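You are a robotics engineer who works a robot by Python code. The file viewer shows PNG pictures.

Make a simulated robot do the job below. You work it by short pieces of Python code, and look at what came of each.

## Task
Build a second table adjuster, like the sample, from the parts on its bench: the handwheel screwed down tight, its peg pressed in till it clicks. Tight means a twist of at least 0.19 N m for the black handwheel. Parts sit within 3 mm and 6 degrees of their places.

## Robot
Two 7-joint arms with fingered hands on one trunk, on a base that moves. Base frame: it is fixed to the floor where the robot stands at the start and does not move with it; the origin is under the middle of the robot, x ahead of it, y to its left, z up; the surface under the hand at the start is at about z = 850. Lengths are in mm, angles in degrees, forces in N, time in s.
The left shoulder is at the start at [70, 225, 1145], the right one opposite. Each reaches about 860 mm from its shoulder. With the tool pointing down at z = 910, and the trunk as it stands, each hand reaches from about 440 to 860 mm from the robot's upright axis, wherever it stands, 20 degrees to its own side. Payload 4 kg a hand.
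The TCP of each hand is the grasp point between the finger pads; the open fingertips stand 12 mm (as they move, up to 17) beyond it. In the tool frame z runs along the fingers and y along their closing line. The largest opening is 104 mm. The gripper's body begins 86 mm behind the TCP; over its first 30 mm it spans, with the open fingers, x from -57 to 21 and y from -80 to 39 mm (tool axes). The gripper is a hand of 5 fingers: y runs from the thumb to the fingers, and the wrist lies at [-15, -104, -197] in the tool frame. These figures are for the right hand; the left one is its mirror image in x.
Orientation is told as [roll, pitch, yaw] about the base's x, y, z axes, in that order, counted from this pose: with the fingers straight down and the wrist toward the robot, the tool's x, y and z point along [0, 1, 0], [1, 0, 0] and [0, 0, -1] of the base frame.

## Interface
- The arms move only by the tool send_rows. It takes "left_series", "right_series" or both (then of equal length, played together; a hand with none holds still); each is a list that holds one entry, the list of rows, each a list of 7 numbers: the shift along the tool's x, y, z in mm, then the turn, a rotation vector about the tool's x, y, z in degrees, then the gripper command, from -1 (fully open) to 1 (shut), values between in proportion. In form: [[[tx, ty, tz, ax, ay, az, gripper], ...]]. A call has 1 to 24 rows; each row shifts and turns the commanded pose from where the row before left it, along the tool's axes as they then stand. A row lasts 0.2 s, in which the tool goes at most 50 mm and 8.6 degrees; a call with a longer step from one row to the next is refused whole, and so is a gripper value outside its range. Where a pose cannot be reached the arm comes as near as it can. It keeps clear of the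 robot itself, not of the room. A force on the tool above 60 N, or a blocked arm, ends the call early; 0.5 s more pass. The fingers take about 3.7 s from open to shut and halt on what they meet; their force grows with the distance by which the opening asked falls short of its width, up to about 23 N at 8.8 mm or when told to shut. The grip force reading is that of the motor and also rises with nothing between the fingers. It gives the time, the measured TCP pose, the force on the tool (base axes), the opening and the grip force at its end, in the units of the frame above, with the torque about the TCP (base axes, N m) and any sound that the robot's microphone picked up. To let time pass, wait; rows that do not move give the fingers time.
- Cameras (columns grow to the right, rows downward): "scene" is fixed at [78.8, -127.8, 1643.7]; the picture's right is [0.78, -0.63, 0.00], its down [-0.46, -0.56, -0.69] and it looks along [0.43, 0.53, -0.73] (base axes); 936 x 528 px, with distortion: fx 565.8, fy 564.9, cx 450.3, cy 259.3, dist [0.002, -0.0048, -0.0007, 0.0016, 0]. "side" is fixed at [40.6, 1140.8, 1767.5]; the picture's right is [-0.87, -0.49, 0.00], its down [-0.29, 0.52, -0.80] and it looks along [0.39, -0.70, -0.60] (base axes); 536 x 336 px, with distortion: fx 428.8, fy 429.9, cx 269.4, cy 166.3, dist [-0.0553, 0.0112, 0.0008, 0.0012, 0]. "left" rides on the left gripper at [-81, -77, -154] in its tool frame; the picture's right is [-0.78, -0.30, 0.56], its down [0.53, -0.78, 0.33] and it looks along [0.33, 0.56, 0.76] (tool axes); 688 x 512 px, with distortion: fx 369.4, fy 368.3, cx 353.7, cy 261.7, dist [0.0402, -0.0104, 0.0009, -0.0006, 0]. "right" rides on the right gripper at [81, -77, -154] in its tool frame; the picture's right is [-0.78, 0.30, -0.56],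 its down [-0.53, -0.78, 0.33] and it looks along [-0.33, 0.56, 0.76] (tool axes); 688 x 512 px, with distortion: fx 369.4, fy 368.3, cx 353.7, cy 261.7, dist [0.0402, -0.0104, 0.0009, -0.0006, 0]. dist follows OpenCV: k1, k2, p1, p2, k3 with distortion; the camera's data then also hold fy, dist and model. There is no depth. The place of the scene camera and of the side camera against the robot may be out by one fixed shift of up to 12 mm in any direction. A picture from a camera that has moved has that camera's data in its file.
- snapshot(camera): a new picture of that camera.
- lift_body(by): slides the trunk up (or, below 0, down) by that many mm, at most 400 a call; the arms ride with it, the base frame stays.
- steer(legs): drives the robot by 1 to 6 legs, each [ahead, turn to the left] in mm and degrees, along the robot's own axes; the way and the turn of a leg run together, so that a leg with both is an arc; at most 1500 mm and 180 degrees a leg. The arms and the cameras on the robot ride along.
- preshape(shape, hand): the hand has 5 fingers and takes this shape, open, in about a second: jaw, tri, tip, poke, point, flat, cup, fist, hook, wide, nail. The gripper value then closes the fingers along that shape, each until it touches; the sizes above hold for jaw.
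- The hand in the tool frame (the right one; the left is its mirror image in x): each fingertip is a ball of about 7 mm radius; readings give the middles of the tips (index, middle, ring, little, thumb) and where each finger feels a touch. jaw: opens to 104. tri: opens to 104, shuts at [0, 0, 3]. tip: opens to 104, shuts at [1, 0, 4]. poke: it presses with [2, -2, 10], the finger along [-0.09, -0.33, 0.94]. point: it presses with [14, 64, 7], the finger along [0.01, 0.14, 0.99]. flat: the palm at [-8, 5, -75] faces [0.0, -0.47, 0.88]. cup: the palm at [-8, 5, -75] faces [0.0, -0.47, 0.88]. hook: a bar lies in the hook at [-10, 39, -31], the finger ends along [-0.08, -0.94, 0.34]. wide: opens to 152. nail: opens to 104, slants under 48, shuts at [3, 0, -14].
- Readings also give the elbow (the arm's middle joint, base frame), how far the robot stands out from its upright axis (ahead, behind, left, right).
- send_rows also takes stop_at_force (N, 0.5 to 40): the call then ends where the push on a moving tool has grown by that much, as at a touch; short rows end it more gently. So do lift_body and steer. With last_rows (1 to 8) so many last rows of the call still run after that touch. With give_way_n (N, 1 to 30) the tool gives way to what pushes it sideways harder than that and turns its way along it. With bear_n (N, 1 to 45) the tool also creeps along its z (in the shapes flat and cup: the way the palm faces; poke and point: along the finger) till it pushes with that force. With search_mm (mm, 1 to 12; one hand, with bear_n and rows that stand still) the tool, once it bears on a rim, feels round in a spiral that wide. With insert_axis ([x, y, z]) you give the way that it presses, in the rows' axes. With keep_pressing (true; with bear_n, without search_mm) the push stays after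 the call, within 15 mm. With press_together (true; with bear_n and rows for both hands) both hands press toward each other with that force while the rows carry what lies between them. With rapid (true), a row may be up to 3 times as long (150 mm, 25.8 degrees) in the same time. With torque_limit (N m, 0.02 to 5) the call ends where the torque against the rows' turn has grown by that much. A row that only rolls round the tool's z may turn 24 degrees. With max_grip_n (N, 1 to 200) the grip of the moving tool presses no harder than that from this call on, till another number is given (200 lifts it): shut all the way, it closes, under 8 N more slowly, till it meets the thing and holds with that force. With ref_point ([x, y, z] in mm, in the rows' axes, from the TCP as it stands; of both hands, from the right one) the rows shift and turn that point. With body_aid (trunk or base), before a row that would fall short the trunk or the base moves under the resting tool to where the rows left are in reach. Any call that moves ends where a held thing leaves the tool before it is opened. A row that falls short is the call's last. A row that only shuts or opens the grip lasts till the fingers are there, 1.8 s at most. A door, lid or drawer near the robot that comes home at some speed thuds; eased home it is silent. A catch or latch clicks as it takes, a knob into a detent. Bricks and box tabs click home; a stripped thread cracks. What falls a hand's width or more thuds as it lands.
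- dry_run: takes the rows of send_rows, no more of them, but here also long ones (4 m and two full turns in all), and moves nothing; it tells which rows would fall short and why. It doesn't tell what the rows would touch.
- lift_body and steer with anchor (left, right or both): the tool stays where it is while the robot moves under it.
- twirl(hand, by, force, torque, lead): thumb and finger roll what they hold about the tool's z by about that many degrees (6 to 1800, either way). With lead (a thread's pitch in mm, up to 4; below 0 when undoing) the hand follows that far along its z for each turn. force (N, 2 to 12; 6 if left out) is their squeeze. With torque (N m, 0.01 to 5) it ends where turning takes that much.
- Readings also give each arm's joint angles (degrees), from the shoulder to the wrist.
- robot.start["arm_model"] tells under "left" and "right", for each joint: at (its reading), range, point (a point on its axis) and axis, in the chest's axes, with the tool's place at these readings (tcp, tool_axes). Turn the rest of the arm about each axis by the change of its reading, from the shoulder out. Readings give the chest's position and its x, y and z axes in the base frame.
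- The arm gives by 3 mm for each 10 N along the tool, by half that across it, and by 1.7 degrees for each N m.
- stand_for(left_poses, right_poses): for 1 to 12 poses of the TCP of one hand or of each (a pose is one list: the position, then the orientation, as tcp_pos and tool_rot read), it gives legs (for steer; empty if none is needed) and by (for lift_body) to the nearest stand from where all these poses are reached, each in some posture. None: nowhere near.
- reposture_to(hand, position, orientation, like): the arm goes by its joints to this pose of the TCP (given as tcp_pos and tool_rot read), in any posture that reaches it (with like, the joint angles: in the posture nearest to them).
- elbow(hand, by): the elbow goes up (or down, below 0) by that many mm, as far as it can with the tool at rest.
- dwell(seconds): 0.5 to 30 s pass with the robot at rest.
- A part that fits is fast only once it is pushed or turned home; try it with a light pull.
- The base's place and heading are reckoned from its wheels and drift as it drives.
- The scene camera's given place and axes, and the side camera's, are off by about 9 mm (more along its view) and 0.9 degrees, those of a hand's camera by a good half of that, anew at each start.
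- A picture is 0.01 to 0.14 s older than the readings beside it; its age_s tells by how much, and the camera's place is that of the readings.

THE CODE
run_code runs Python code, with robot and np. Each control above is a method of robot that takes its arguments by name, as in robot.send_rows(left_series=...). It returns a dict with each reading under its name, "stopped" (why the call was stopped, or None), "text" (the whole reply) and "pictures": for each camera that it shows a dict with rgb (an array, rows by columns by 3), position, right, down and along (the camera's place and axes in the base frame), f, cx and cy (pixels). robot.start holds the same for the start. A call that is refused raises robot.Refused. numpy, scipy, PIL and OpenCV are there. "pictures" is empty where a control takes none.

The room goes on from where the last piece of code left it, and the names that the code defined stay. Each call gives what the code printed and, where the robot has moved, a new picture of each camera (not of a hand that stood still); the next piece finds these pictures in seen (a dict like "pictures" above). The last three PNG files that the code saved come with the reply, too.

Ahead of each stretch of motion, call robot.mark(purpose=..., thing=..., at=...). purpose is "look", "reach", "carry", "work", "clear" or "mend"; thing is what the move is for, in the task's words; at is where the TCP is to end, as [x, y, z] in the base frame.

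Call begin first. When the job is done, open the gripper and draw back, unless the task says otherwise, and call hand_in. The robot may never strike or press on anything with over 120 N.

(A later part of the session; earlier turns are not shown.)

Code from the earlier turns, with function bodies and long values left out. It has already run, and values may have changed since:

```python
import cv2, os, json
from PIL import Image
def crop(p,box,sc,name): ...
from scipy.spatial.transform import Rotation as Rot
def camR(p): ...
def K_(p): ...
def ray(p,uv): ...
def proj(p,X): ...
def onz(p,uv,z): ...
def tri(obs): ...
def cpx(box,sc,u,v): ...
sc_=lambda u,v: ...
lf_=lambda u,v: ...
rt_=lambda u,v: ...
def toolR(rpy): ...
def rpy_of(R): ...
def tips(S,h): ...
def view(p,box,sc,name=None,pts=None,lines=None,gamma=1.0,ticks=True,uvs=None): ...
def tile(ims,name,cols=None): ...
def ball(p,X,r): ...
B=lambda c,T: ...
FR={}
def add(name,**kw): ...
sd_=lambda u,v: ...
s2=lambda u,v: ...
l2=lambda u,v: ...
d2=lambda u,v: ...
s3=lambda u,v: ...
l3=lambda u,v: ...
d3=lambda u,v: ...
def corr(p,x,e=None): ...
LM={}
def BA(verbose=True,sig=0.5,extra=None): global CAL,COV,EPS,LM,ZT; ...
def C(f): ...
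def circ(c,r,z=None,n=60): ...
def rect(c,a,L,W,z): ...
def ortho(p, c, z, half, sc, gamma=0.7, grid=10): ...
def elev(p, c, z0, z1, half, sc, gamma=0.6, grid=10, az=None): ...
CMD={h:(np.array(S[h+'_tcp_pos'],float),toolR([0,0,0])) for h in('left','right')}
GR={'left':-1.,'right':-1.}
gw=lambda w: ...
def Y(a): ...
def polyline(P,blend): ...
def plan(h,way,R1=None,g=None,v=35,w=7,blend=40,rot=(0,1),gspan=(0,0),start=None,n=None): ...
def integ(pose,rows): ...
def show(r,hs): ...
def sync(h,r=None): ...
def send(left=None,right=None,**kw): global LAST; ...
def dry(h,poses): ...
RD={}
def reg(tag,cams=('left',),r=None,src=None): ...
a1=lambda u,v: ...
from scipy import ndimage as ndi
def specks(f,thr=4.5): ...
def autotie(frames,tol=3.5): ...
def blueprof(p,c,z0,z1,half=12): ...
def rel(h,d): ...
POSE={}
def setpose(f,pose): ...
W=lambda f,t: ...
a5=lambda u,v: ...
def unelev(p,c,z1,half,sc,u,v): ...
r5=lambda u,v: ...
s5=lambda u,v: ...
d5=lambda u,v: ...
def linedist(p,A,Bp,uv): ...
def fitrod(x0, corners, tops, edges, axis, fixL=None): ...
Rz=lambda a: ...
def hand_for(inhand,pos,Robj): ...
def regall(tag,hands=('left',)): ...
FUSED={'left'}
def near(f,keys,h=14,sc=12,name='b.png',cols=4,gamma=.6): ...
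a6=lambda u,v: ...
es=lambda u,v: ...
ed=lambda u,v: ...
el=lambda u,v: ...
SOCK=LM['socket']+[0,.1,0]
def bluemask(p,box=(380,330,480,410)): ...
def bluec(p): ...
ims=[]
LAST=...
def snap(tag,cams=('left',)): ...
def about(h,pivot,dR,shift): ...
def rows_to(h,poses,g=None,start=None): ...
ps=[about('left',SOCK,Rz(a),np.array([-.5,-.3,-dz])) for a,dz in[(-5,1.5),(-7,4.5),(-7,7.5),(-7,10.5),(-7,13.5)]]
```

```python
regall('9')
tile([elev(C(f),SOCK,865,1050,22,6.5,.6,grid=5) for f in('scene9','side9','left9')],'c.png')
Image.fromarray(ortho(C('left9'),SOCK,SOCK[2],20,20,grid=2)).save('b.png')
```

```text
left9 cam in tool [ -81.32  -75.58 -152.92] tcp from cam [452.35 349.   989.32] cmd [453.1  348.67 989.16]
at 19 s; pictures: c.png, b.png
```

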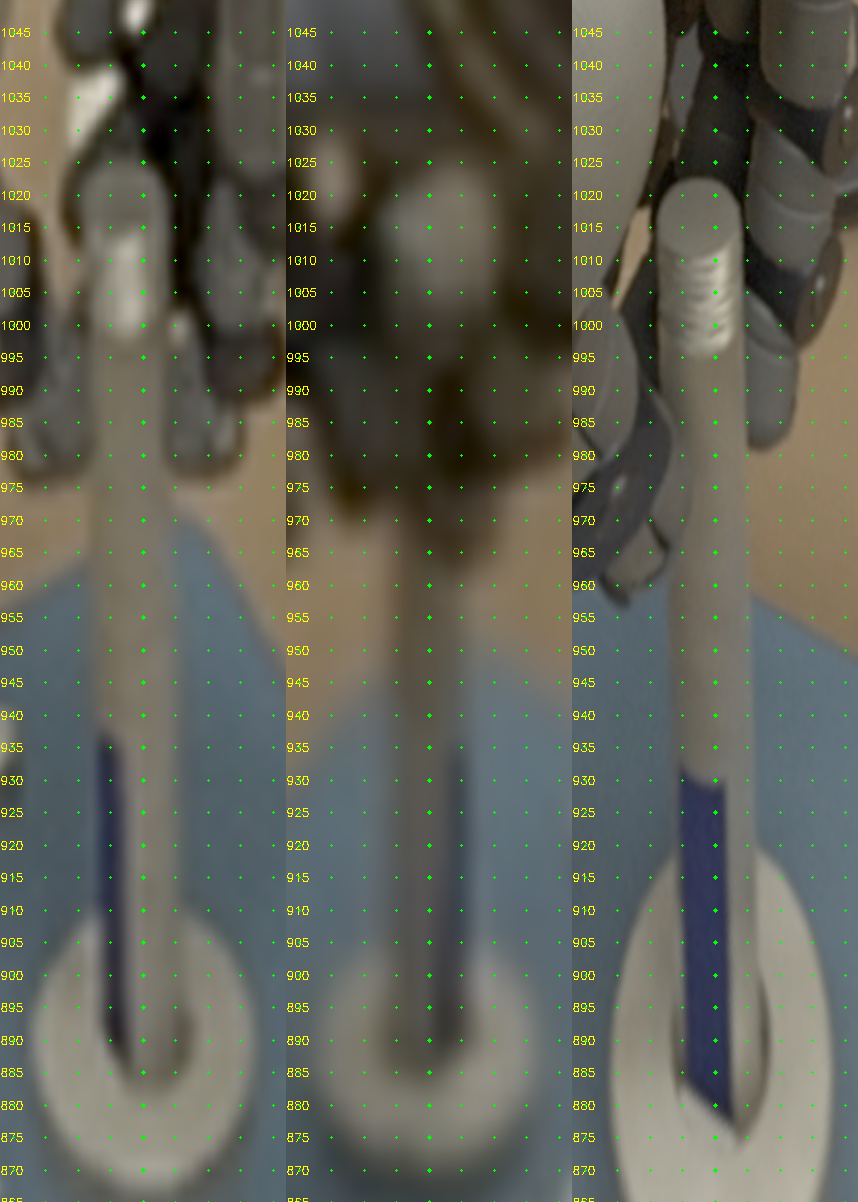

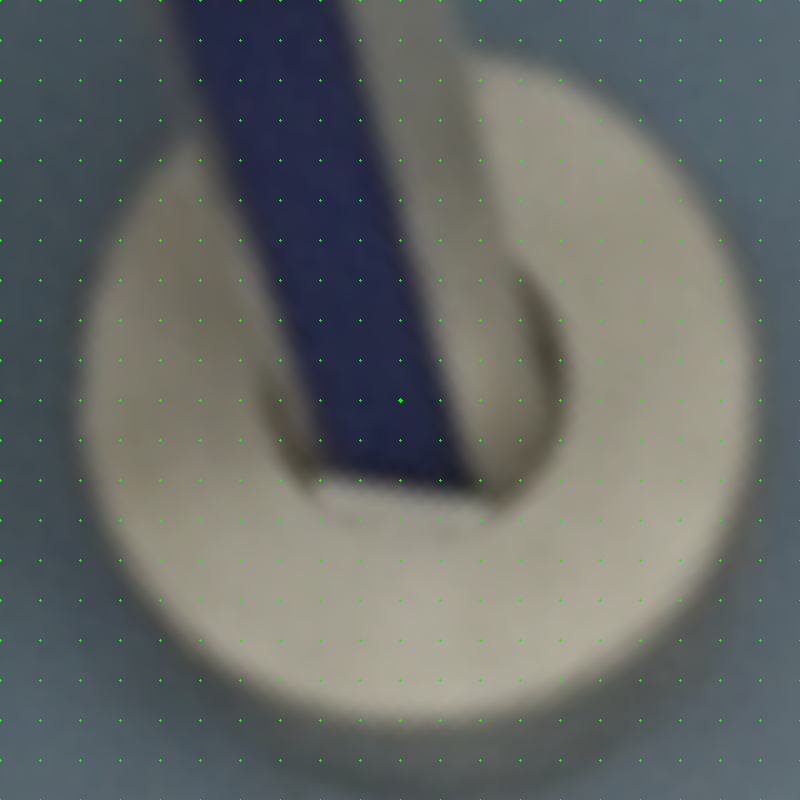

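```python
robot.mark(purpose='work',thing='spindle',at=[453.5,346.5,972])
ps=[(rel('left',[.6*min(1,dz/8),-2.3*min(1,dz/8),-dz]),CMD['left'][1]) for dz in(4,8,12,14,16,17.5,19,20.5,22,23.5,25)]
r=send(left=rows_to('left',ps),stop_at_force=6)
```

```text
STOPPED stopped in row 11 (left hand): the force on the tool changed by as much as was asked; the commanded pose now lies on the row's line, as far along as the tool got
left tcp [454.4, 346.9, 968.8] [-0.9, -4.8, -27.4] cmd [454.4 346.9 968.8] [ -0.9  -4.8 -27.4] F [-0.1, 0.6, 2.5] T [0.0, 0.01, 0.01] open 0.4 gf 14.1
   clock: 21.4
   left_fingertips: [[-4.1, 11.0, 5.5], [10.4, 2.3, 1.5], [26.6, 2.4, 1.1], [42.7, 3.3, -12.2], [0.8, -10.2, 3.0]]
   left_touch: [[-4.7, 6.7, 5.0], [3.1, 1.3, 2.0], -, -, [-0.7, -4.9, 3.1]]
   left_joint angles: [-29.1, 85.6, 34.0, 122.3, 88.2, -54.3, 3.0]
   left joints allow a turn about the tool's z of: [180.0, -160.0]
   trunk travel left (down, up): [-639.0, 301.0]
   stopped in row 11 (left hand): the force on the tool changed by as much as was asked; the commanded pose now lies on the row's line, as far along as the tool got
at 21 s; pictures: scene, left, side
```

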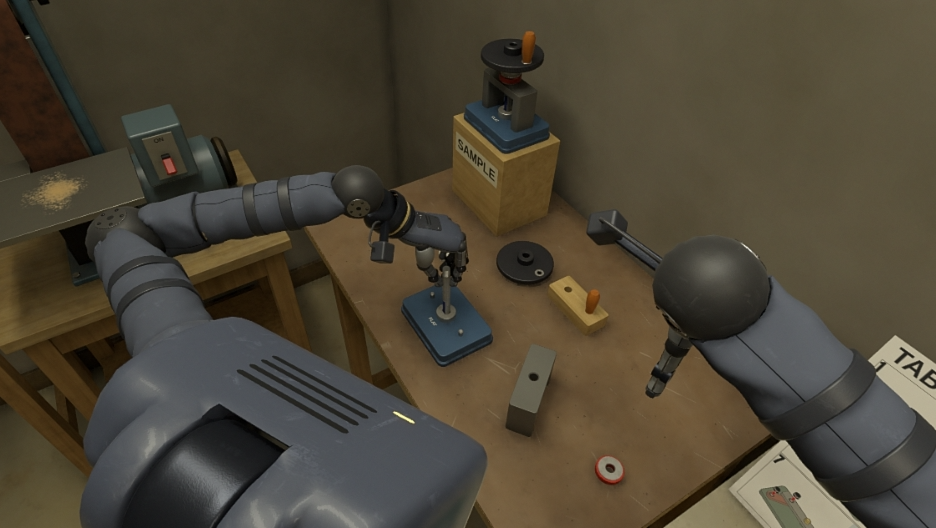

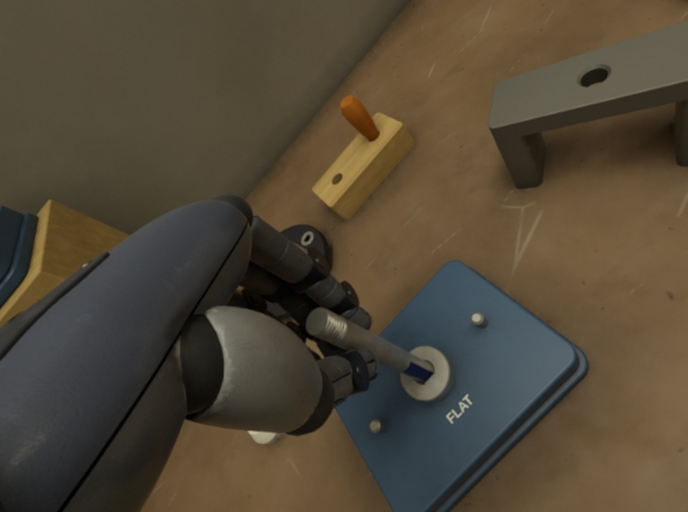

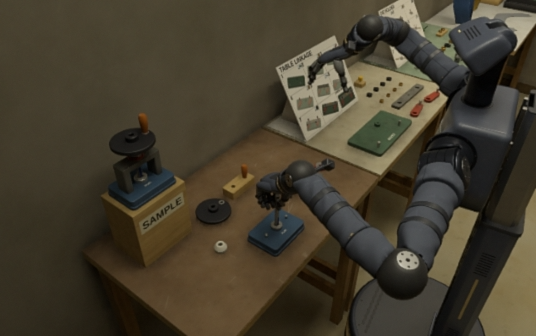

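```python
regall('10')
sh=LM['s_hub'];dz=LM['box_t_nr'][2]-ZT;print(dz,sh)
tile([elev(C(f),SOCK,865,1030,22,6.5,.6,grid=5) for f in('scene10','side10','left10')]+[elev(C('left0'),sh,865+dz,1030+dz,22,6.5,.5,grid=5)],'c.png')
```

```text
left10 cam in tool [ -81.56  -77.66 -153.18] tcp from cam [453.09 346.86 969.8 ] cmd [454.4 346.9 968.8]
187.31012839723792 [ 753.85  534.83 1207.35]
at 21 s; pictures: c.png
```

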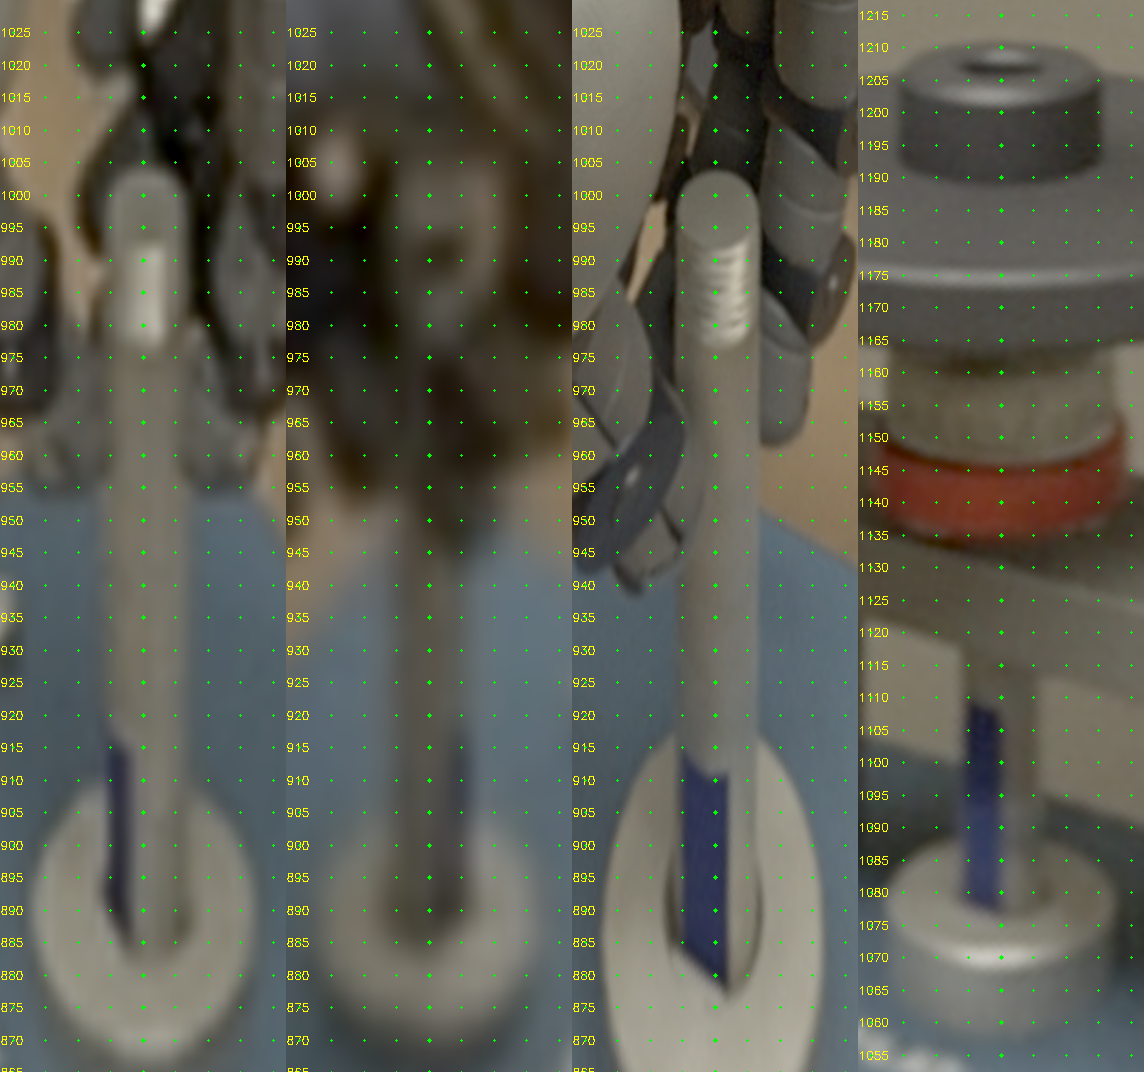

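```python
CMD['left']=(np.array([453.7,346.5,968.3]),toolR([-1.01,-4.99,-27.8]))
for nm,a,b_ in[('thenar low',(567.5,223),(241.5,143)),('thenar high',(586,204),(240,130))]:
    X,e=tri([(C('scene1'),a),(C('side1'),b_)]);print(nm,POSE['left1'][1].T@(X-POSE['left1'][0]),e)
BR=LM['br_hole'];BRA=28.6
Rb=Y(BRA-90);pg=BR+[0,0,-2.5]-Rb@[1,0,0]
robot.mark(purpose='clear',thing='spindle',at=[454,346,1022])
r=send(left=[[0,0,0,0,0,0,gw(40)]])
rows=plan('left',[rel('left',[0,0,72]),pg+[0,0,75],pg+[0,0,30]],Rb,g=gw(62),gspan=(0,.5),v=35,w=6,blend=[28,45],rot=(.15,.9))
robot.mark(purpose='reach',thing='bridge',at=pg.round().tolist())
r=send(left=rows)
```

```text
thenar low [  2.26 -41.03 -46.2 ] [array([-0.4,  0.5]), array([-0.2, -0.2])]
thenar high [-11.18 -26.6  -82.41] [array([-1.8,  2.2]), array([-0.9, -1.2])]
left tcp [453.9, 347.5, 968.5] [-0.9, -4.8, -27.4] cmd [453.7 346.5 968.3] [ -1.01  -4.99 -27.8 ] F [0.2, -0.9, -0.5] T [0.03, 0.0, 0.0] open 38.9 gf 0.1
   clock: 22.9
   left_mean force: [-0.05, -0.01, 0.34]
   left_fingertips: [[-6.2, 26.3, 3.9], [11.7, 27.4, 4.0], [27.3, 28.1, 0.4], [42.4, 30.0, -11.7], [0.1, -28.4, 2.7]]
   left_joint angles: [-29.1, 85.6, 33.9, 122.3, 88.1, -54.2, 3.0]
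   left joints allow a turn about the tool's z of: [180.0, -160.0]
   trunk travel left (down, up): [-639.0, 301.0]
left tcp [460.0, 144.1, 949.3] [-0.2, 0.1, -61.4] cmd [460.07 144.25 949.54] [  0.    0.  -61.4] F [0.9, -0.2, 0.0] T [-0.02, -0.01, 0.06] open 62.0 gf 0.0
   clock: 25.6
   left_fingertips: [[-6.4, 37.7, 4.2], [11.0, 37.4, 4.2], [26.9, 38.0, -0.1], [41.3, 40.5, -11.4], [-0.2, -38.9, 2.8]]
   left_joint angles: [-51.4, 129.5, 42.9, 120.3, 109.6, -29.0, -8.6]
   left joints allow a turn about the tool's z of: [80.0, 0.0]
   trunk travel left (down, up): [-639.0, 301.0]
at 26 s; pictures: scene, left, side
```

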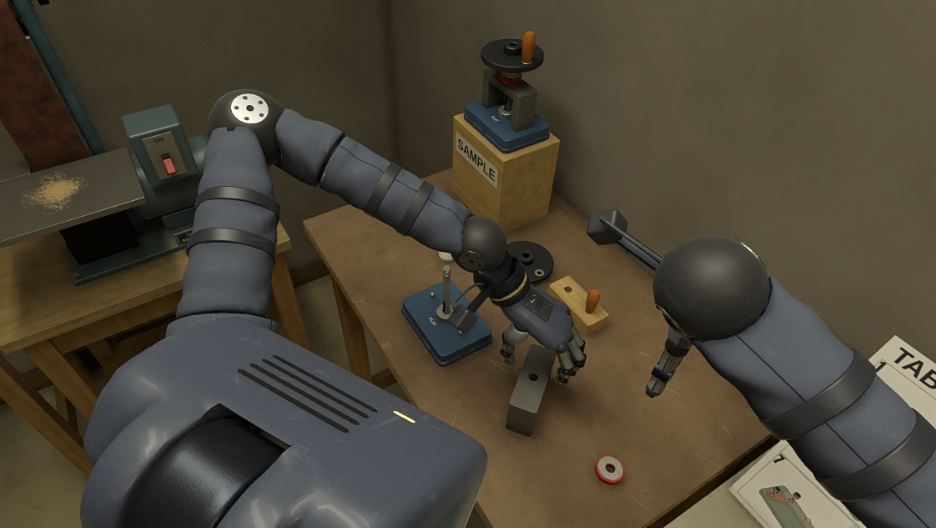

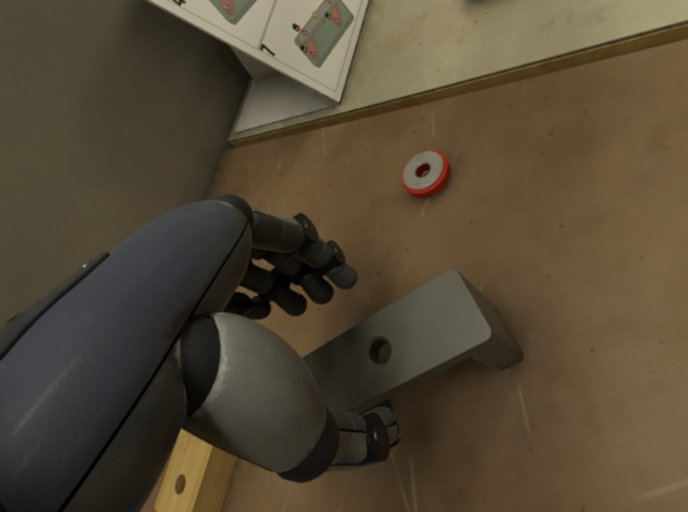

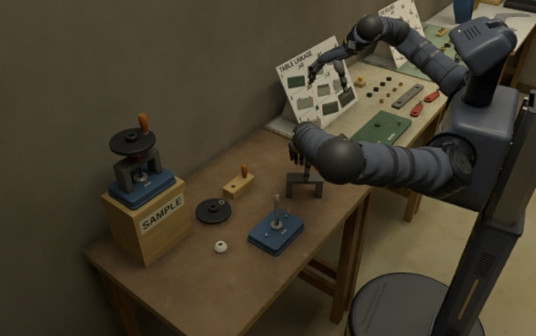

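```python
regall('11')
view(C('left11'),(240,180,560,500),3.6,'a.png',gamma=.6,pts=[BR],lines=[rect(BR,BRA,115,38,BR[2]),rect(BR,BRA,115,38,BR[2]-12),rect(BR,BRA,115,38,ZT),circ(BR,7)])
tile([ortho(C(f),BR,BR[2]+.5,70,5) for f in('left11','left6','scene0','right0')],'b.png',2)
tile([elev(C(f),SOCK,865,1030,22,6.5,.6,grid=5) for f in('scene11','side11')],'c.png')
```

```text
left11 cam in tool [ -80.68  -77.   -152.99] tcp from cam [460.   144.55 950.19] cmd [460.07 144.25 949.54]
at 26 s; pictures: a.png, b.png, c.png
```

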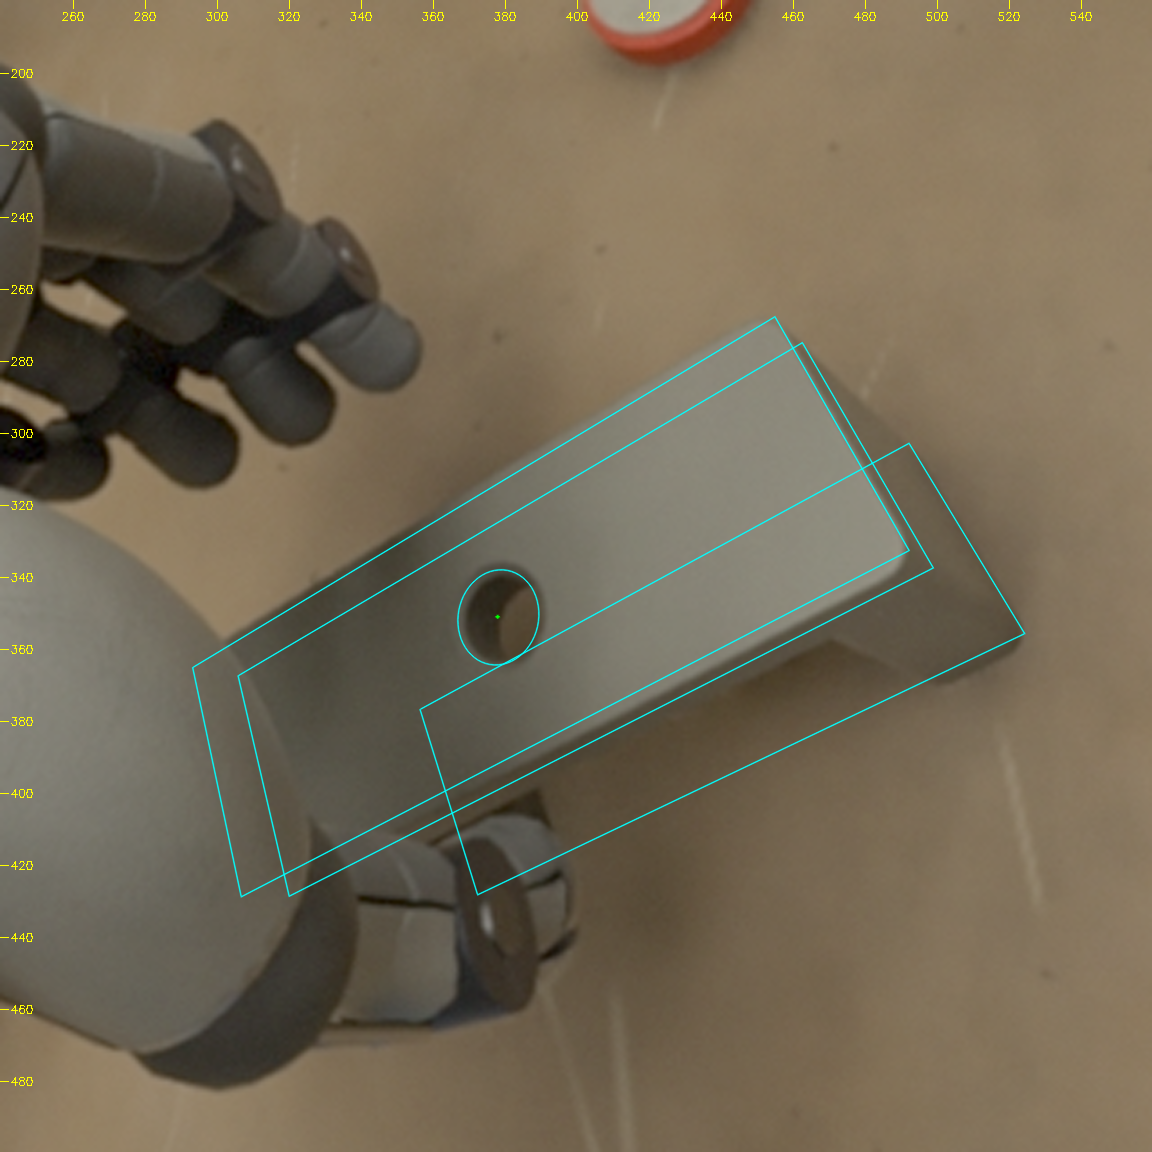

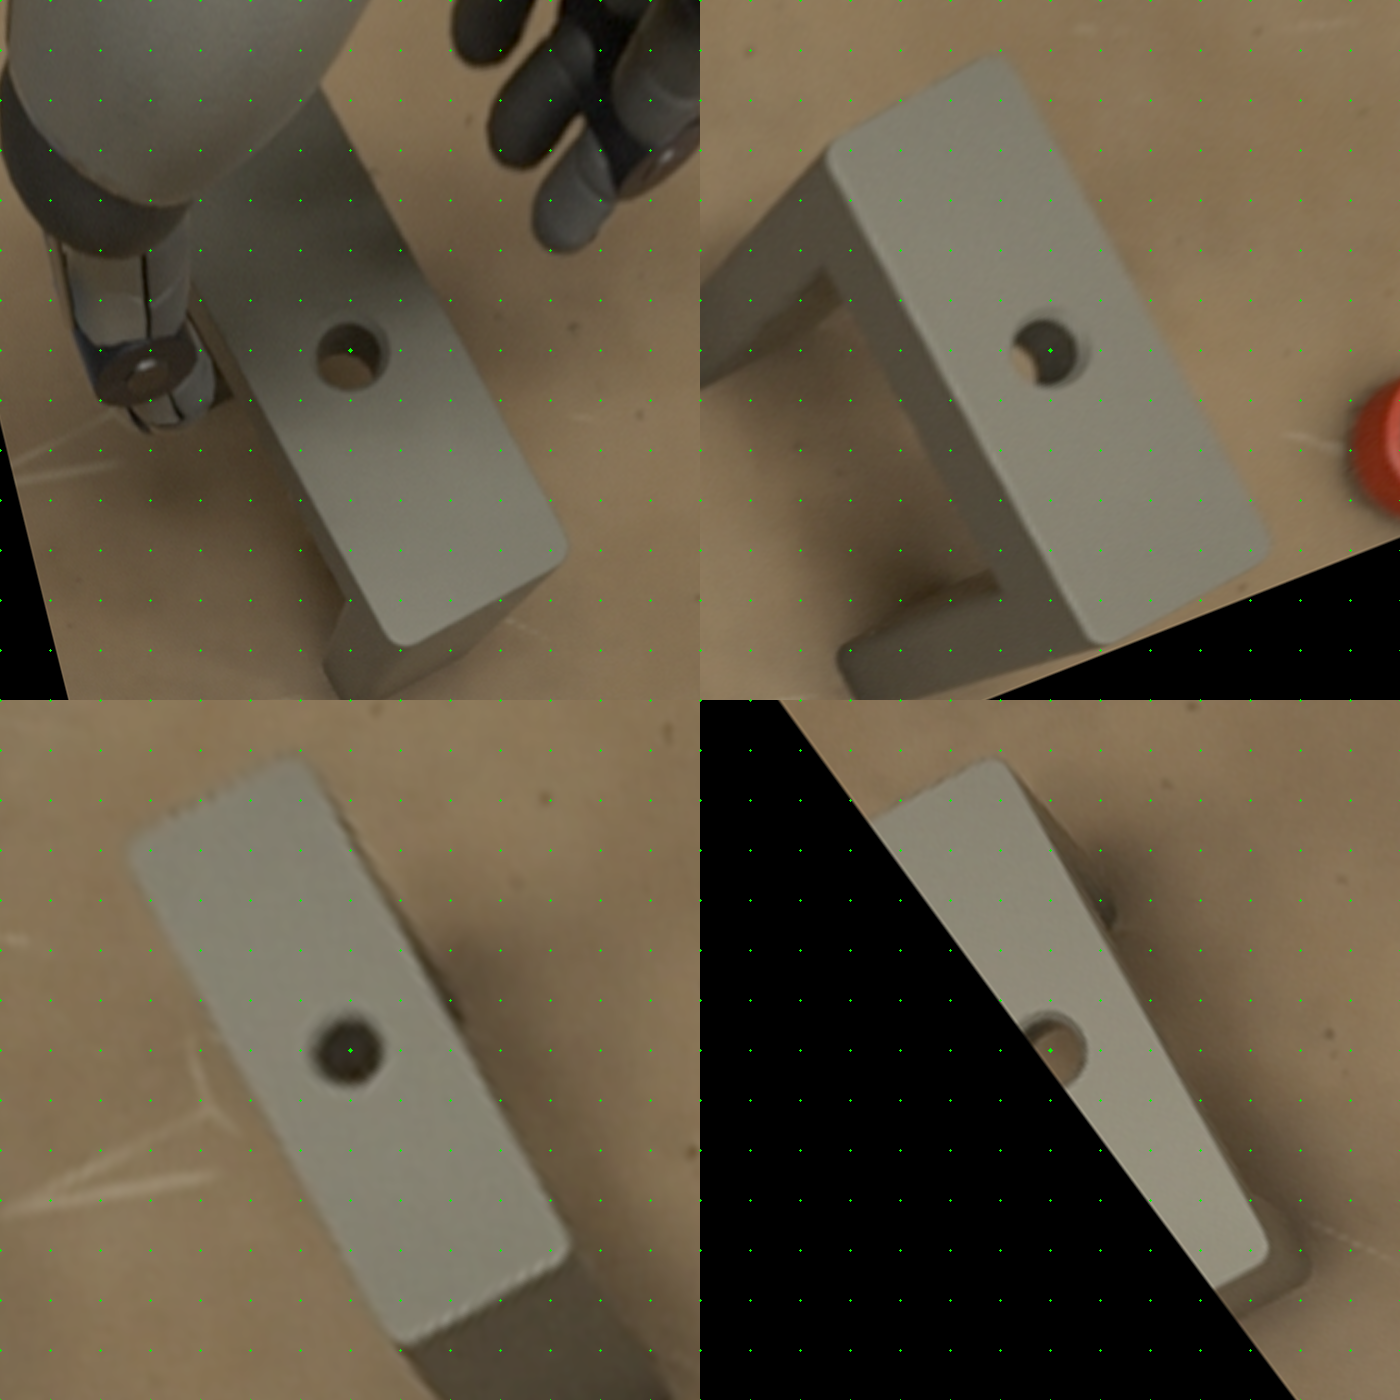

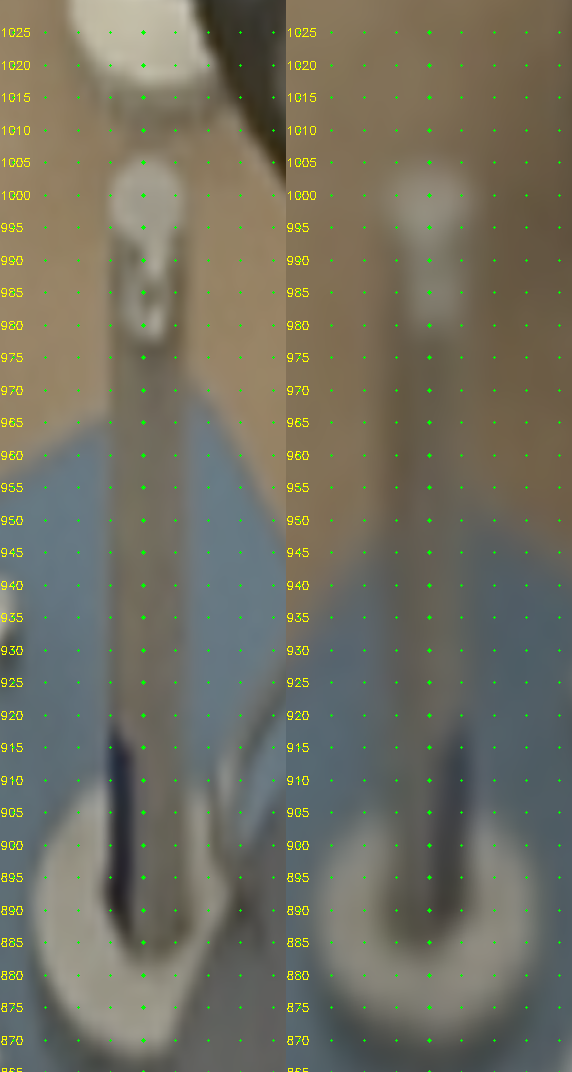

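```python
pg2=pg+[-.6,-.3,0]
t_=dry('left',[(pg2,Rb),(pg2+[0,0,100],Rb),([453,345,1085],Y(-8)),([453,345,945],Y(-8))]);print(t_)
if t_.startswith('every'):
    r=send(left=plan('left',[pg2],g=gw(54),gspan=(.3,1),v=14)+[[0,0,0,0,0,0,1.]],max_grip_n=18)
```

```text
every row is in reach
left fingertips at the last pose, as now bent (base frame): [[489.0, 334.0, 942.0], [492.0, 351.0, 942.0], [494.0, 366.0, 946.0], [499.0, 381.0, 958.0], [414.0, 350.0, 943.0]]
left tcp [460.4, 144.0, 919.2] [0.0, 0.0, -61.5] cmd [459.47 143.95 919.54] [  0.    0.  -61.4] F [0.9, -0.4, 1.4] T [-0.04, 0.03, -0.08] open 35.8 gf 17.9
   clock: 27.9
   left_fingertips: [[-5.7, 24.9, 4.2], [10.7, 26.1, 3.8], [28.5, 26.4, -0.2], [41.7, 23.3, -11.8], [-0.5, -26.4, 3.5]]
   left_touch: [[-5.7, 21.1, 3.7], [11.0, 21.8, 3.8], [27.9, 20.8, -0.5], -, [0.1, -20.9, 3.0]]
   left_joint angles: [-54.3, 131.1, 40.2, 120.2, 105.0, -24.2, -6.5]
   left joints allow a turn about the tool's z of: [70.0, 0.0]
   trunk travel left (down, up): [-639.0, 301.0]
at 28 s; pictures: scene, left, side
```

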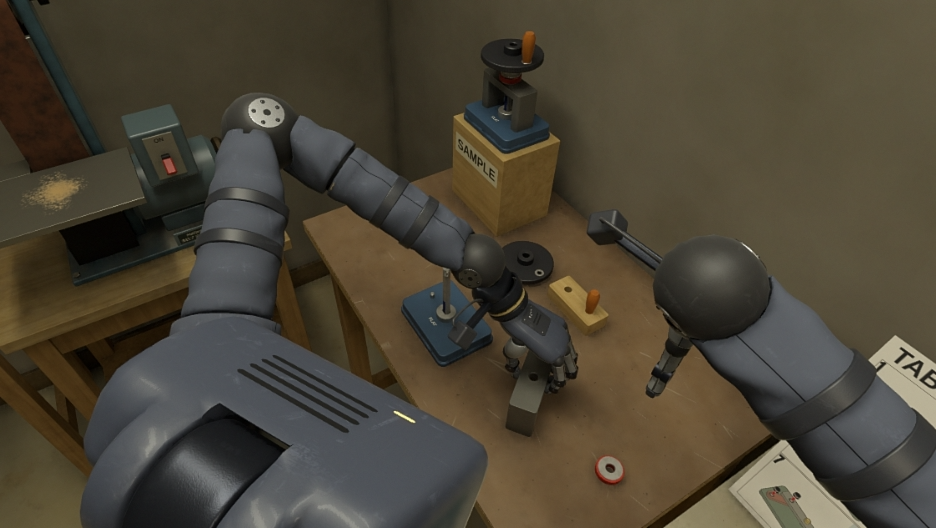

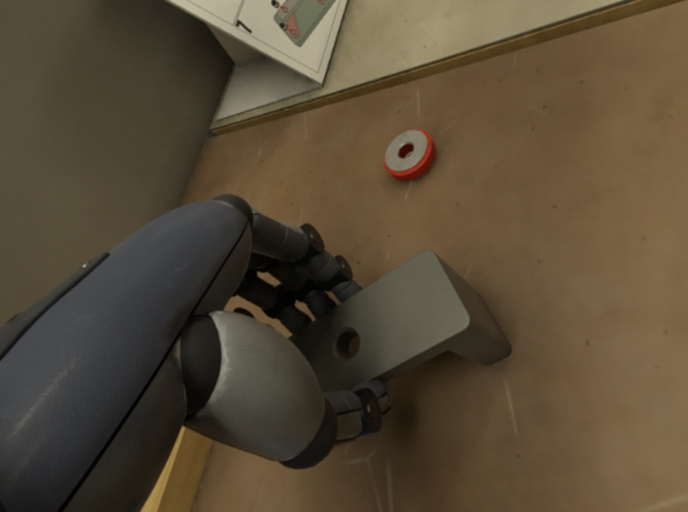

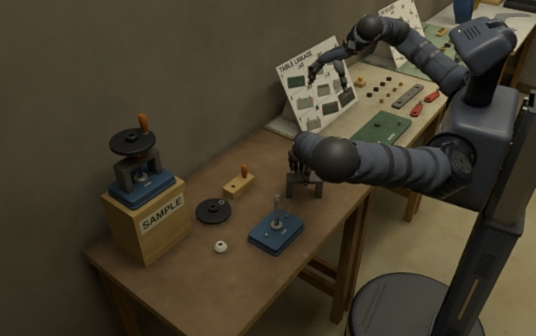

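```python
regall('12')
robot.mark(purpose='carry',thing='bridge',at=[453,344,948])
r=send(left=plan('left',[rel('left',[0,0,25])],v=10))
snap('13')
tile([view(C(f),(270,220,530,450),3,gamma=.6) for f in('left12','left13')],'a.png')
```

```text
left12 cam in tool [ -81.3   -78.28 -152.8 ] tcp from cam [459.25 145.28 919.9 ] cmd [459.47 143.95 919.54]
STOPPED stopped in row 4 (left hand): the held thing left the tool; the commanded pose is now the measured one
left tcp [458.6, 143.3, 944.3] [0.0, -0.1, -61.3] cmd [458.6 143.3 944.3] [  0.   -0.1 -61.3] F [-0.5, -0.3, -0.4] T [0.01, -0.01, -0.01] open 18.1 gf 0.0
   clock: 29.1
   left_fingertips: [[-6.3, 12.6, 3.0], [11.3, 16.8, 3.1], [28.2, 19.8, 0.1], [43.3, 16.2, -12.0], [0.2, -11.1, 1.5]]
   left_joint angles: [-51.6, 129.9, 42.2, 120.7, 108.4, -27.9, -7.6]
   left joints allow a turn about the tool's z of: [80.0, 0.0]
   trunk travel left (down, up): [-639.0, 301.0]
   stopped in row 4 (left hand): the held thing left the tool; the commanded pose is now the measured one
at 29 s; pictures: scene, left, side, a.png
```

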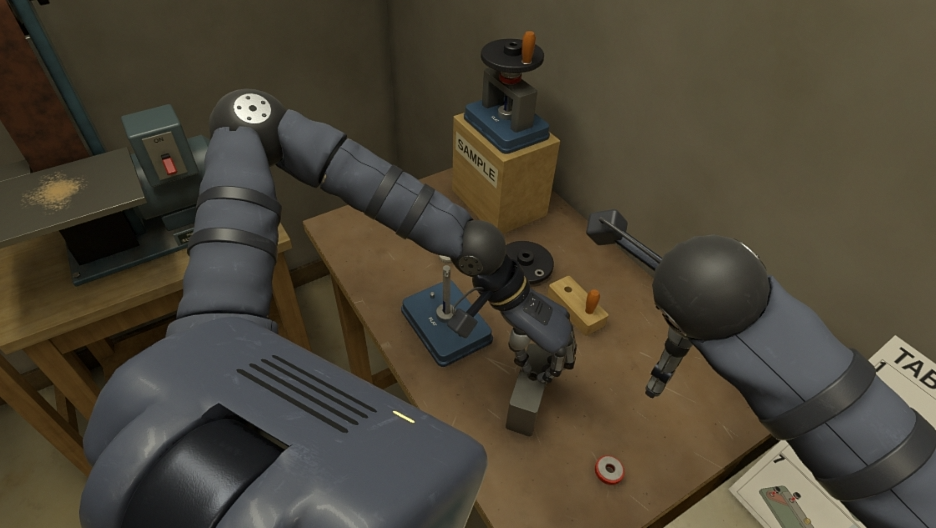

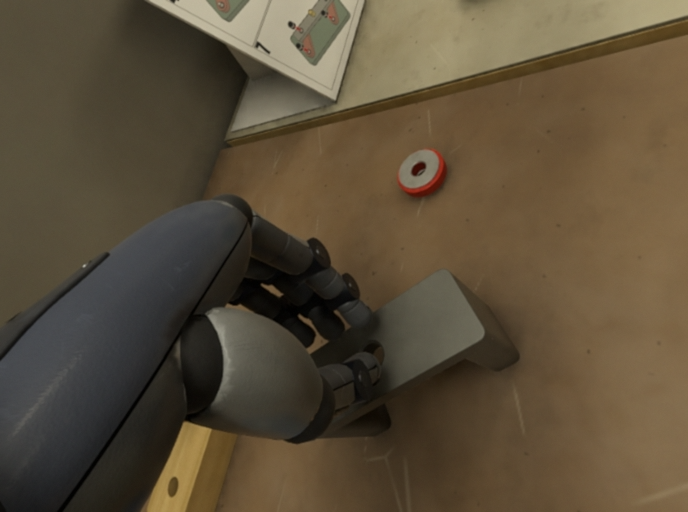

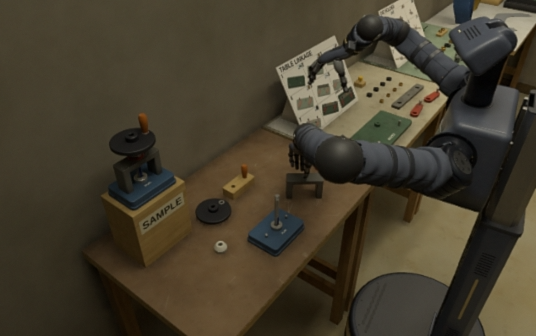

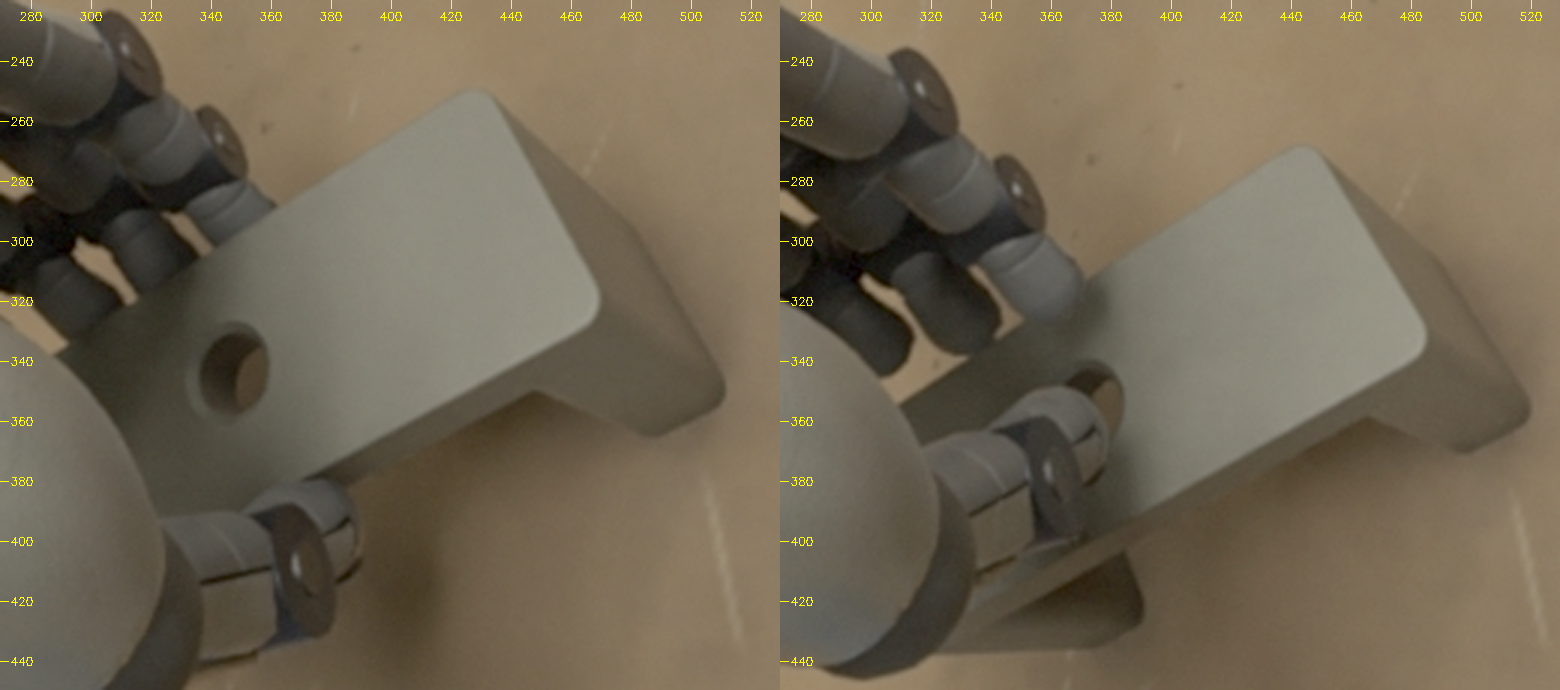

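```python
CMD['left']=(np.array([459.4,143.9,944.3]),Rb)
regall('13')
tile([ortho(C(f),BR,BR[2]+.5,70,5) for f in('left13','left11','scene13','scene11')],'b.png',2)
pt,Rt=POSE['left12']
tile([elev(C('scene12'),pt,880,1040,70,5,.5),elev(C('left12'),pt,880,1040,70,5,.5,az=BRA)],'a.png')
```

```text
left13 cam in tool [ -81.52  -76.97 -153.03] tcp from cam [457.87 143.33 945.23] cmd [459.4 143.9 944.3]
at 29 s; pictures: b.png, a.png
```

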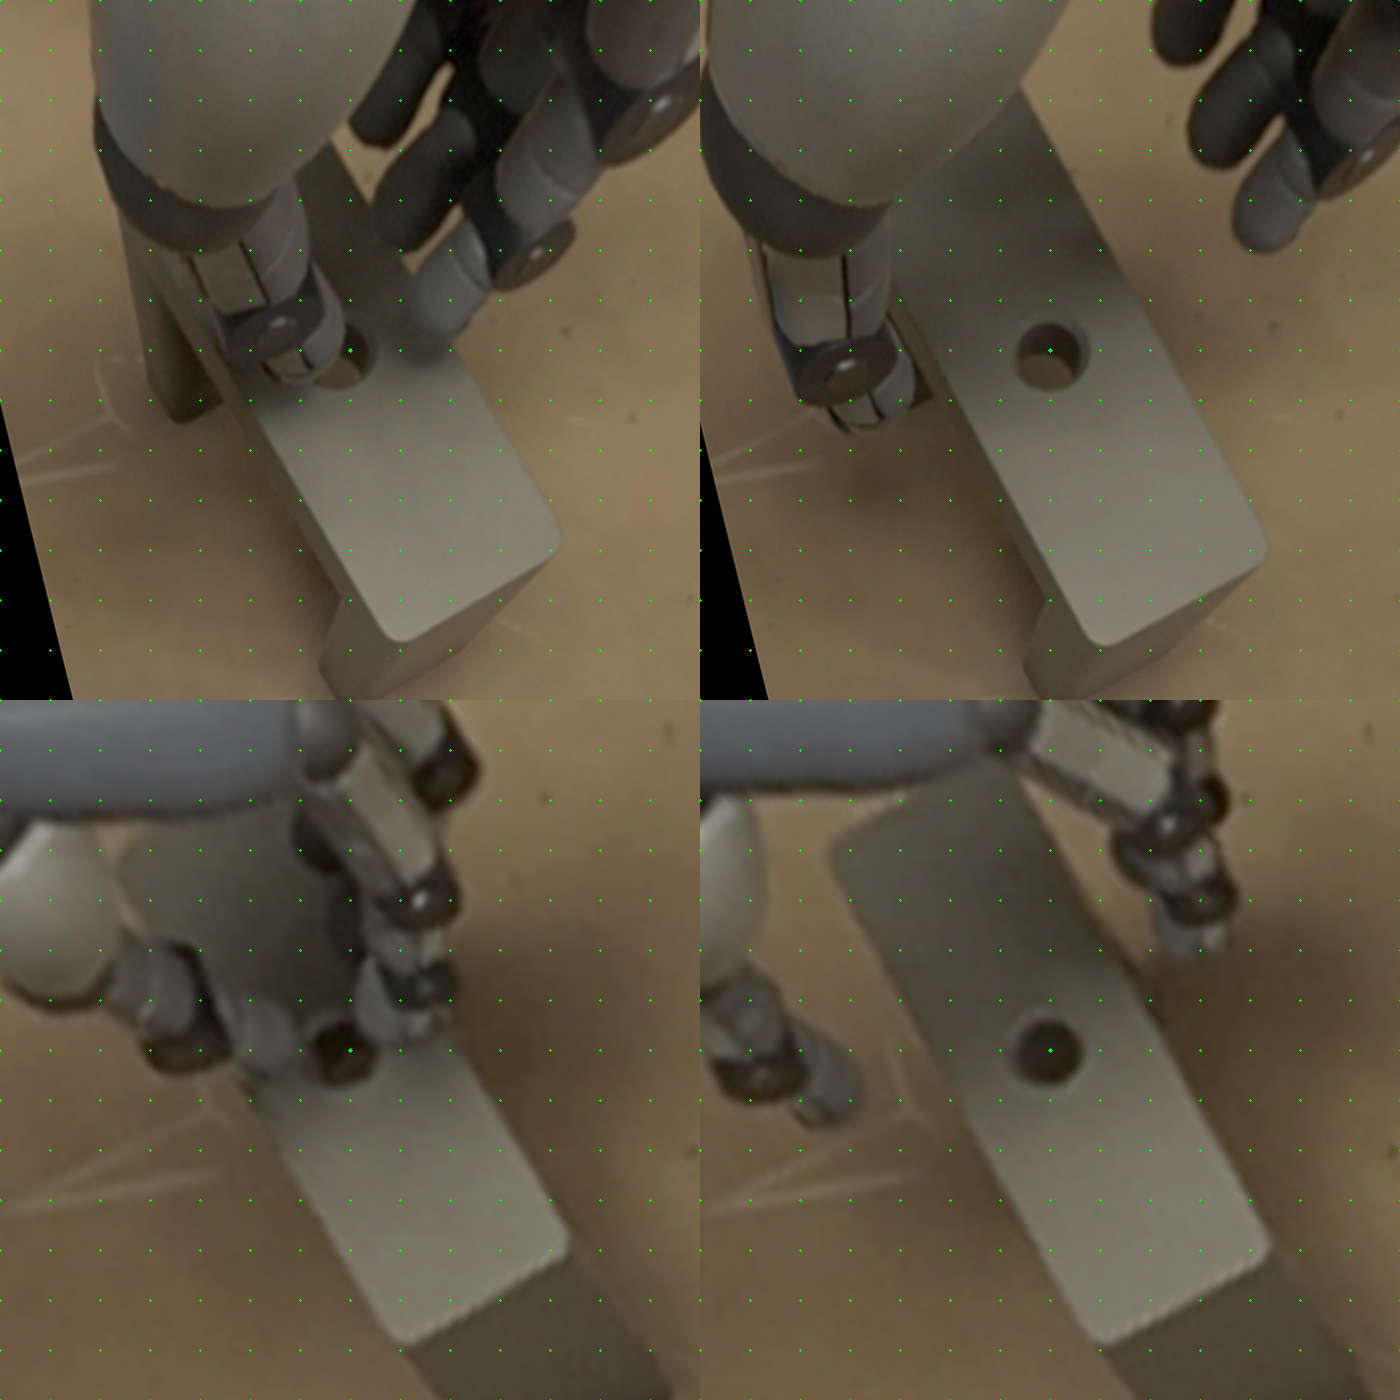

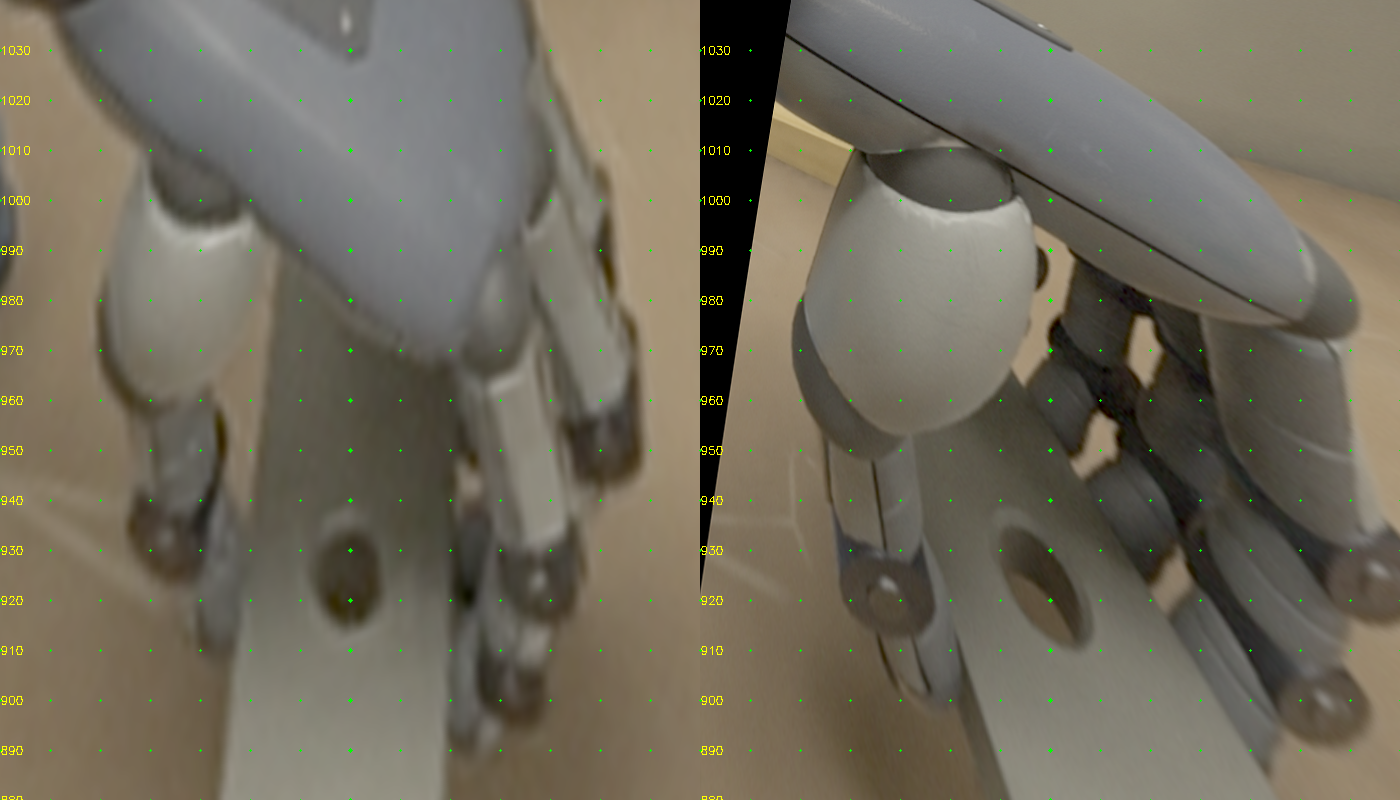

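```python
CMD['left']=(np.array([459.0,143.6,944.5]),Rb)
Rb2=Y(-60.2);pg3=np.array([459.4,145.4,910.5])
robot.mark(purpose='mend',thing='bridge',at=pg3.round().tolist())
GR['left']=gw(58)
r=send(left=[[0,0,0,0,0,0,gw(58)]]+plan('left',[pg3],Rb2,v=14)+[[0,0,0,0,0,0,1.]],max_grip_n=200)
```

```text
left tcp [460.1, 145.8, 909.3] [-0.3, 0.4, -60.5] cmd [459.4 145.4 910.5] [  0.    0.  -60.2] F [-0.2, -0.1, -4.0] T [0.03, -0.02, 0.0] open 31.7 gf 22.9
   clock: 33.8
   left_fingertips: [[-7.2, 24.8, 4.3], [10.4, 22.7, 3.9], [27.2, 23.8, 0.4], [43.1, 23.2, -12.4], [-1.1, -24.6, 2.5]]
   left_touch: [[-6.7, 20.8, -0.6], [9.6, 20.1, 0.6], [26.7, 19.3, -0.4], [42.5, 18.1, -11.3], [-0.3, -21.4, 1.6]]
   left_joint angles: [-54.6, 131.9, 38.5, 120.3, 102.6, -22.4, -3.6]
   left joints allow a turn about the tool's z of: [70.0, 0.0]
   trunk travel left (down, up): [-639.0, 301.0]
at 34 s; pictures: scene, left, side
```

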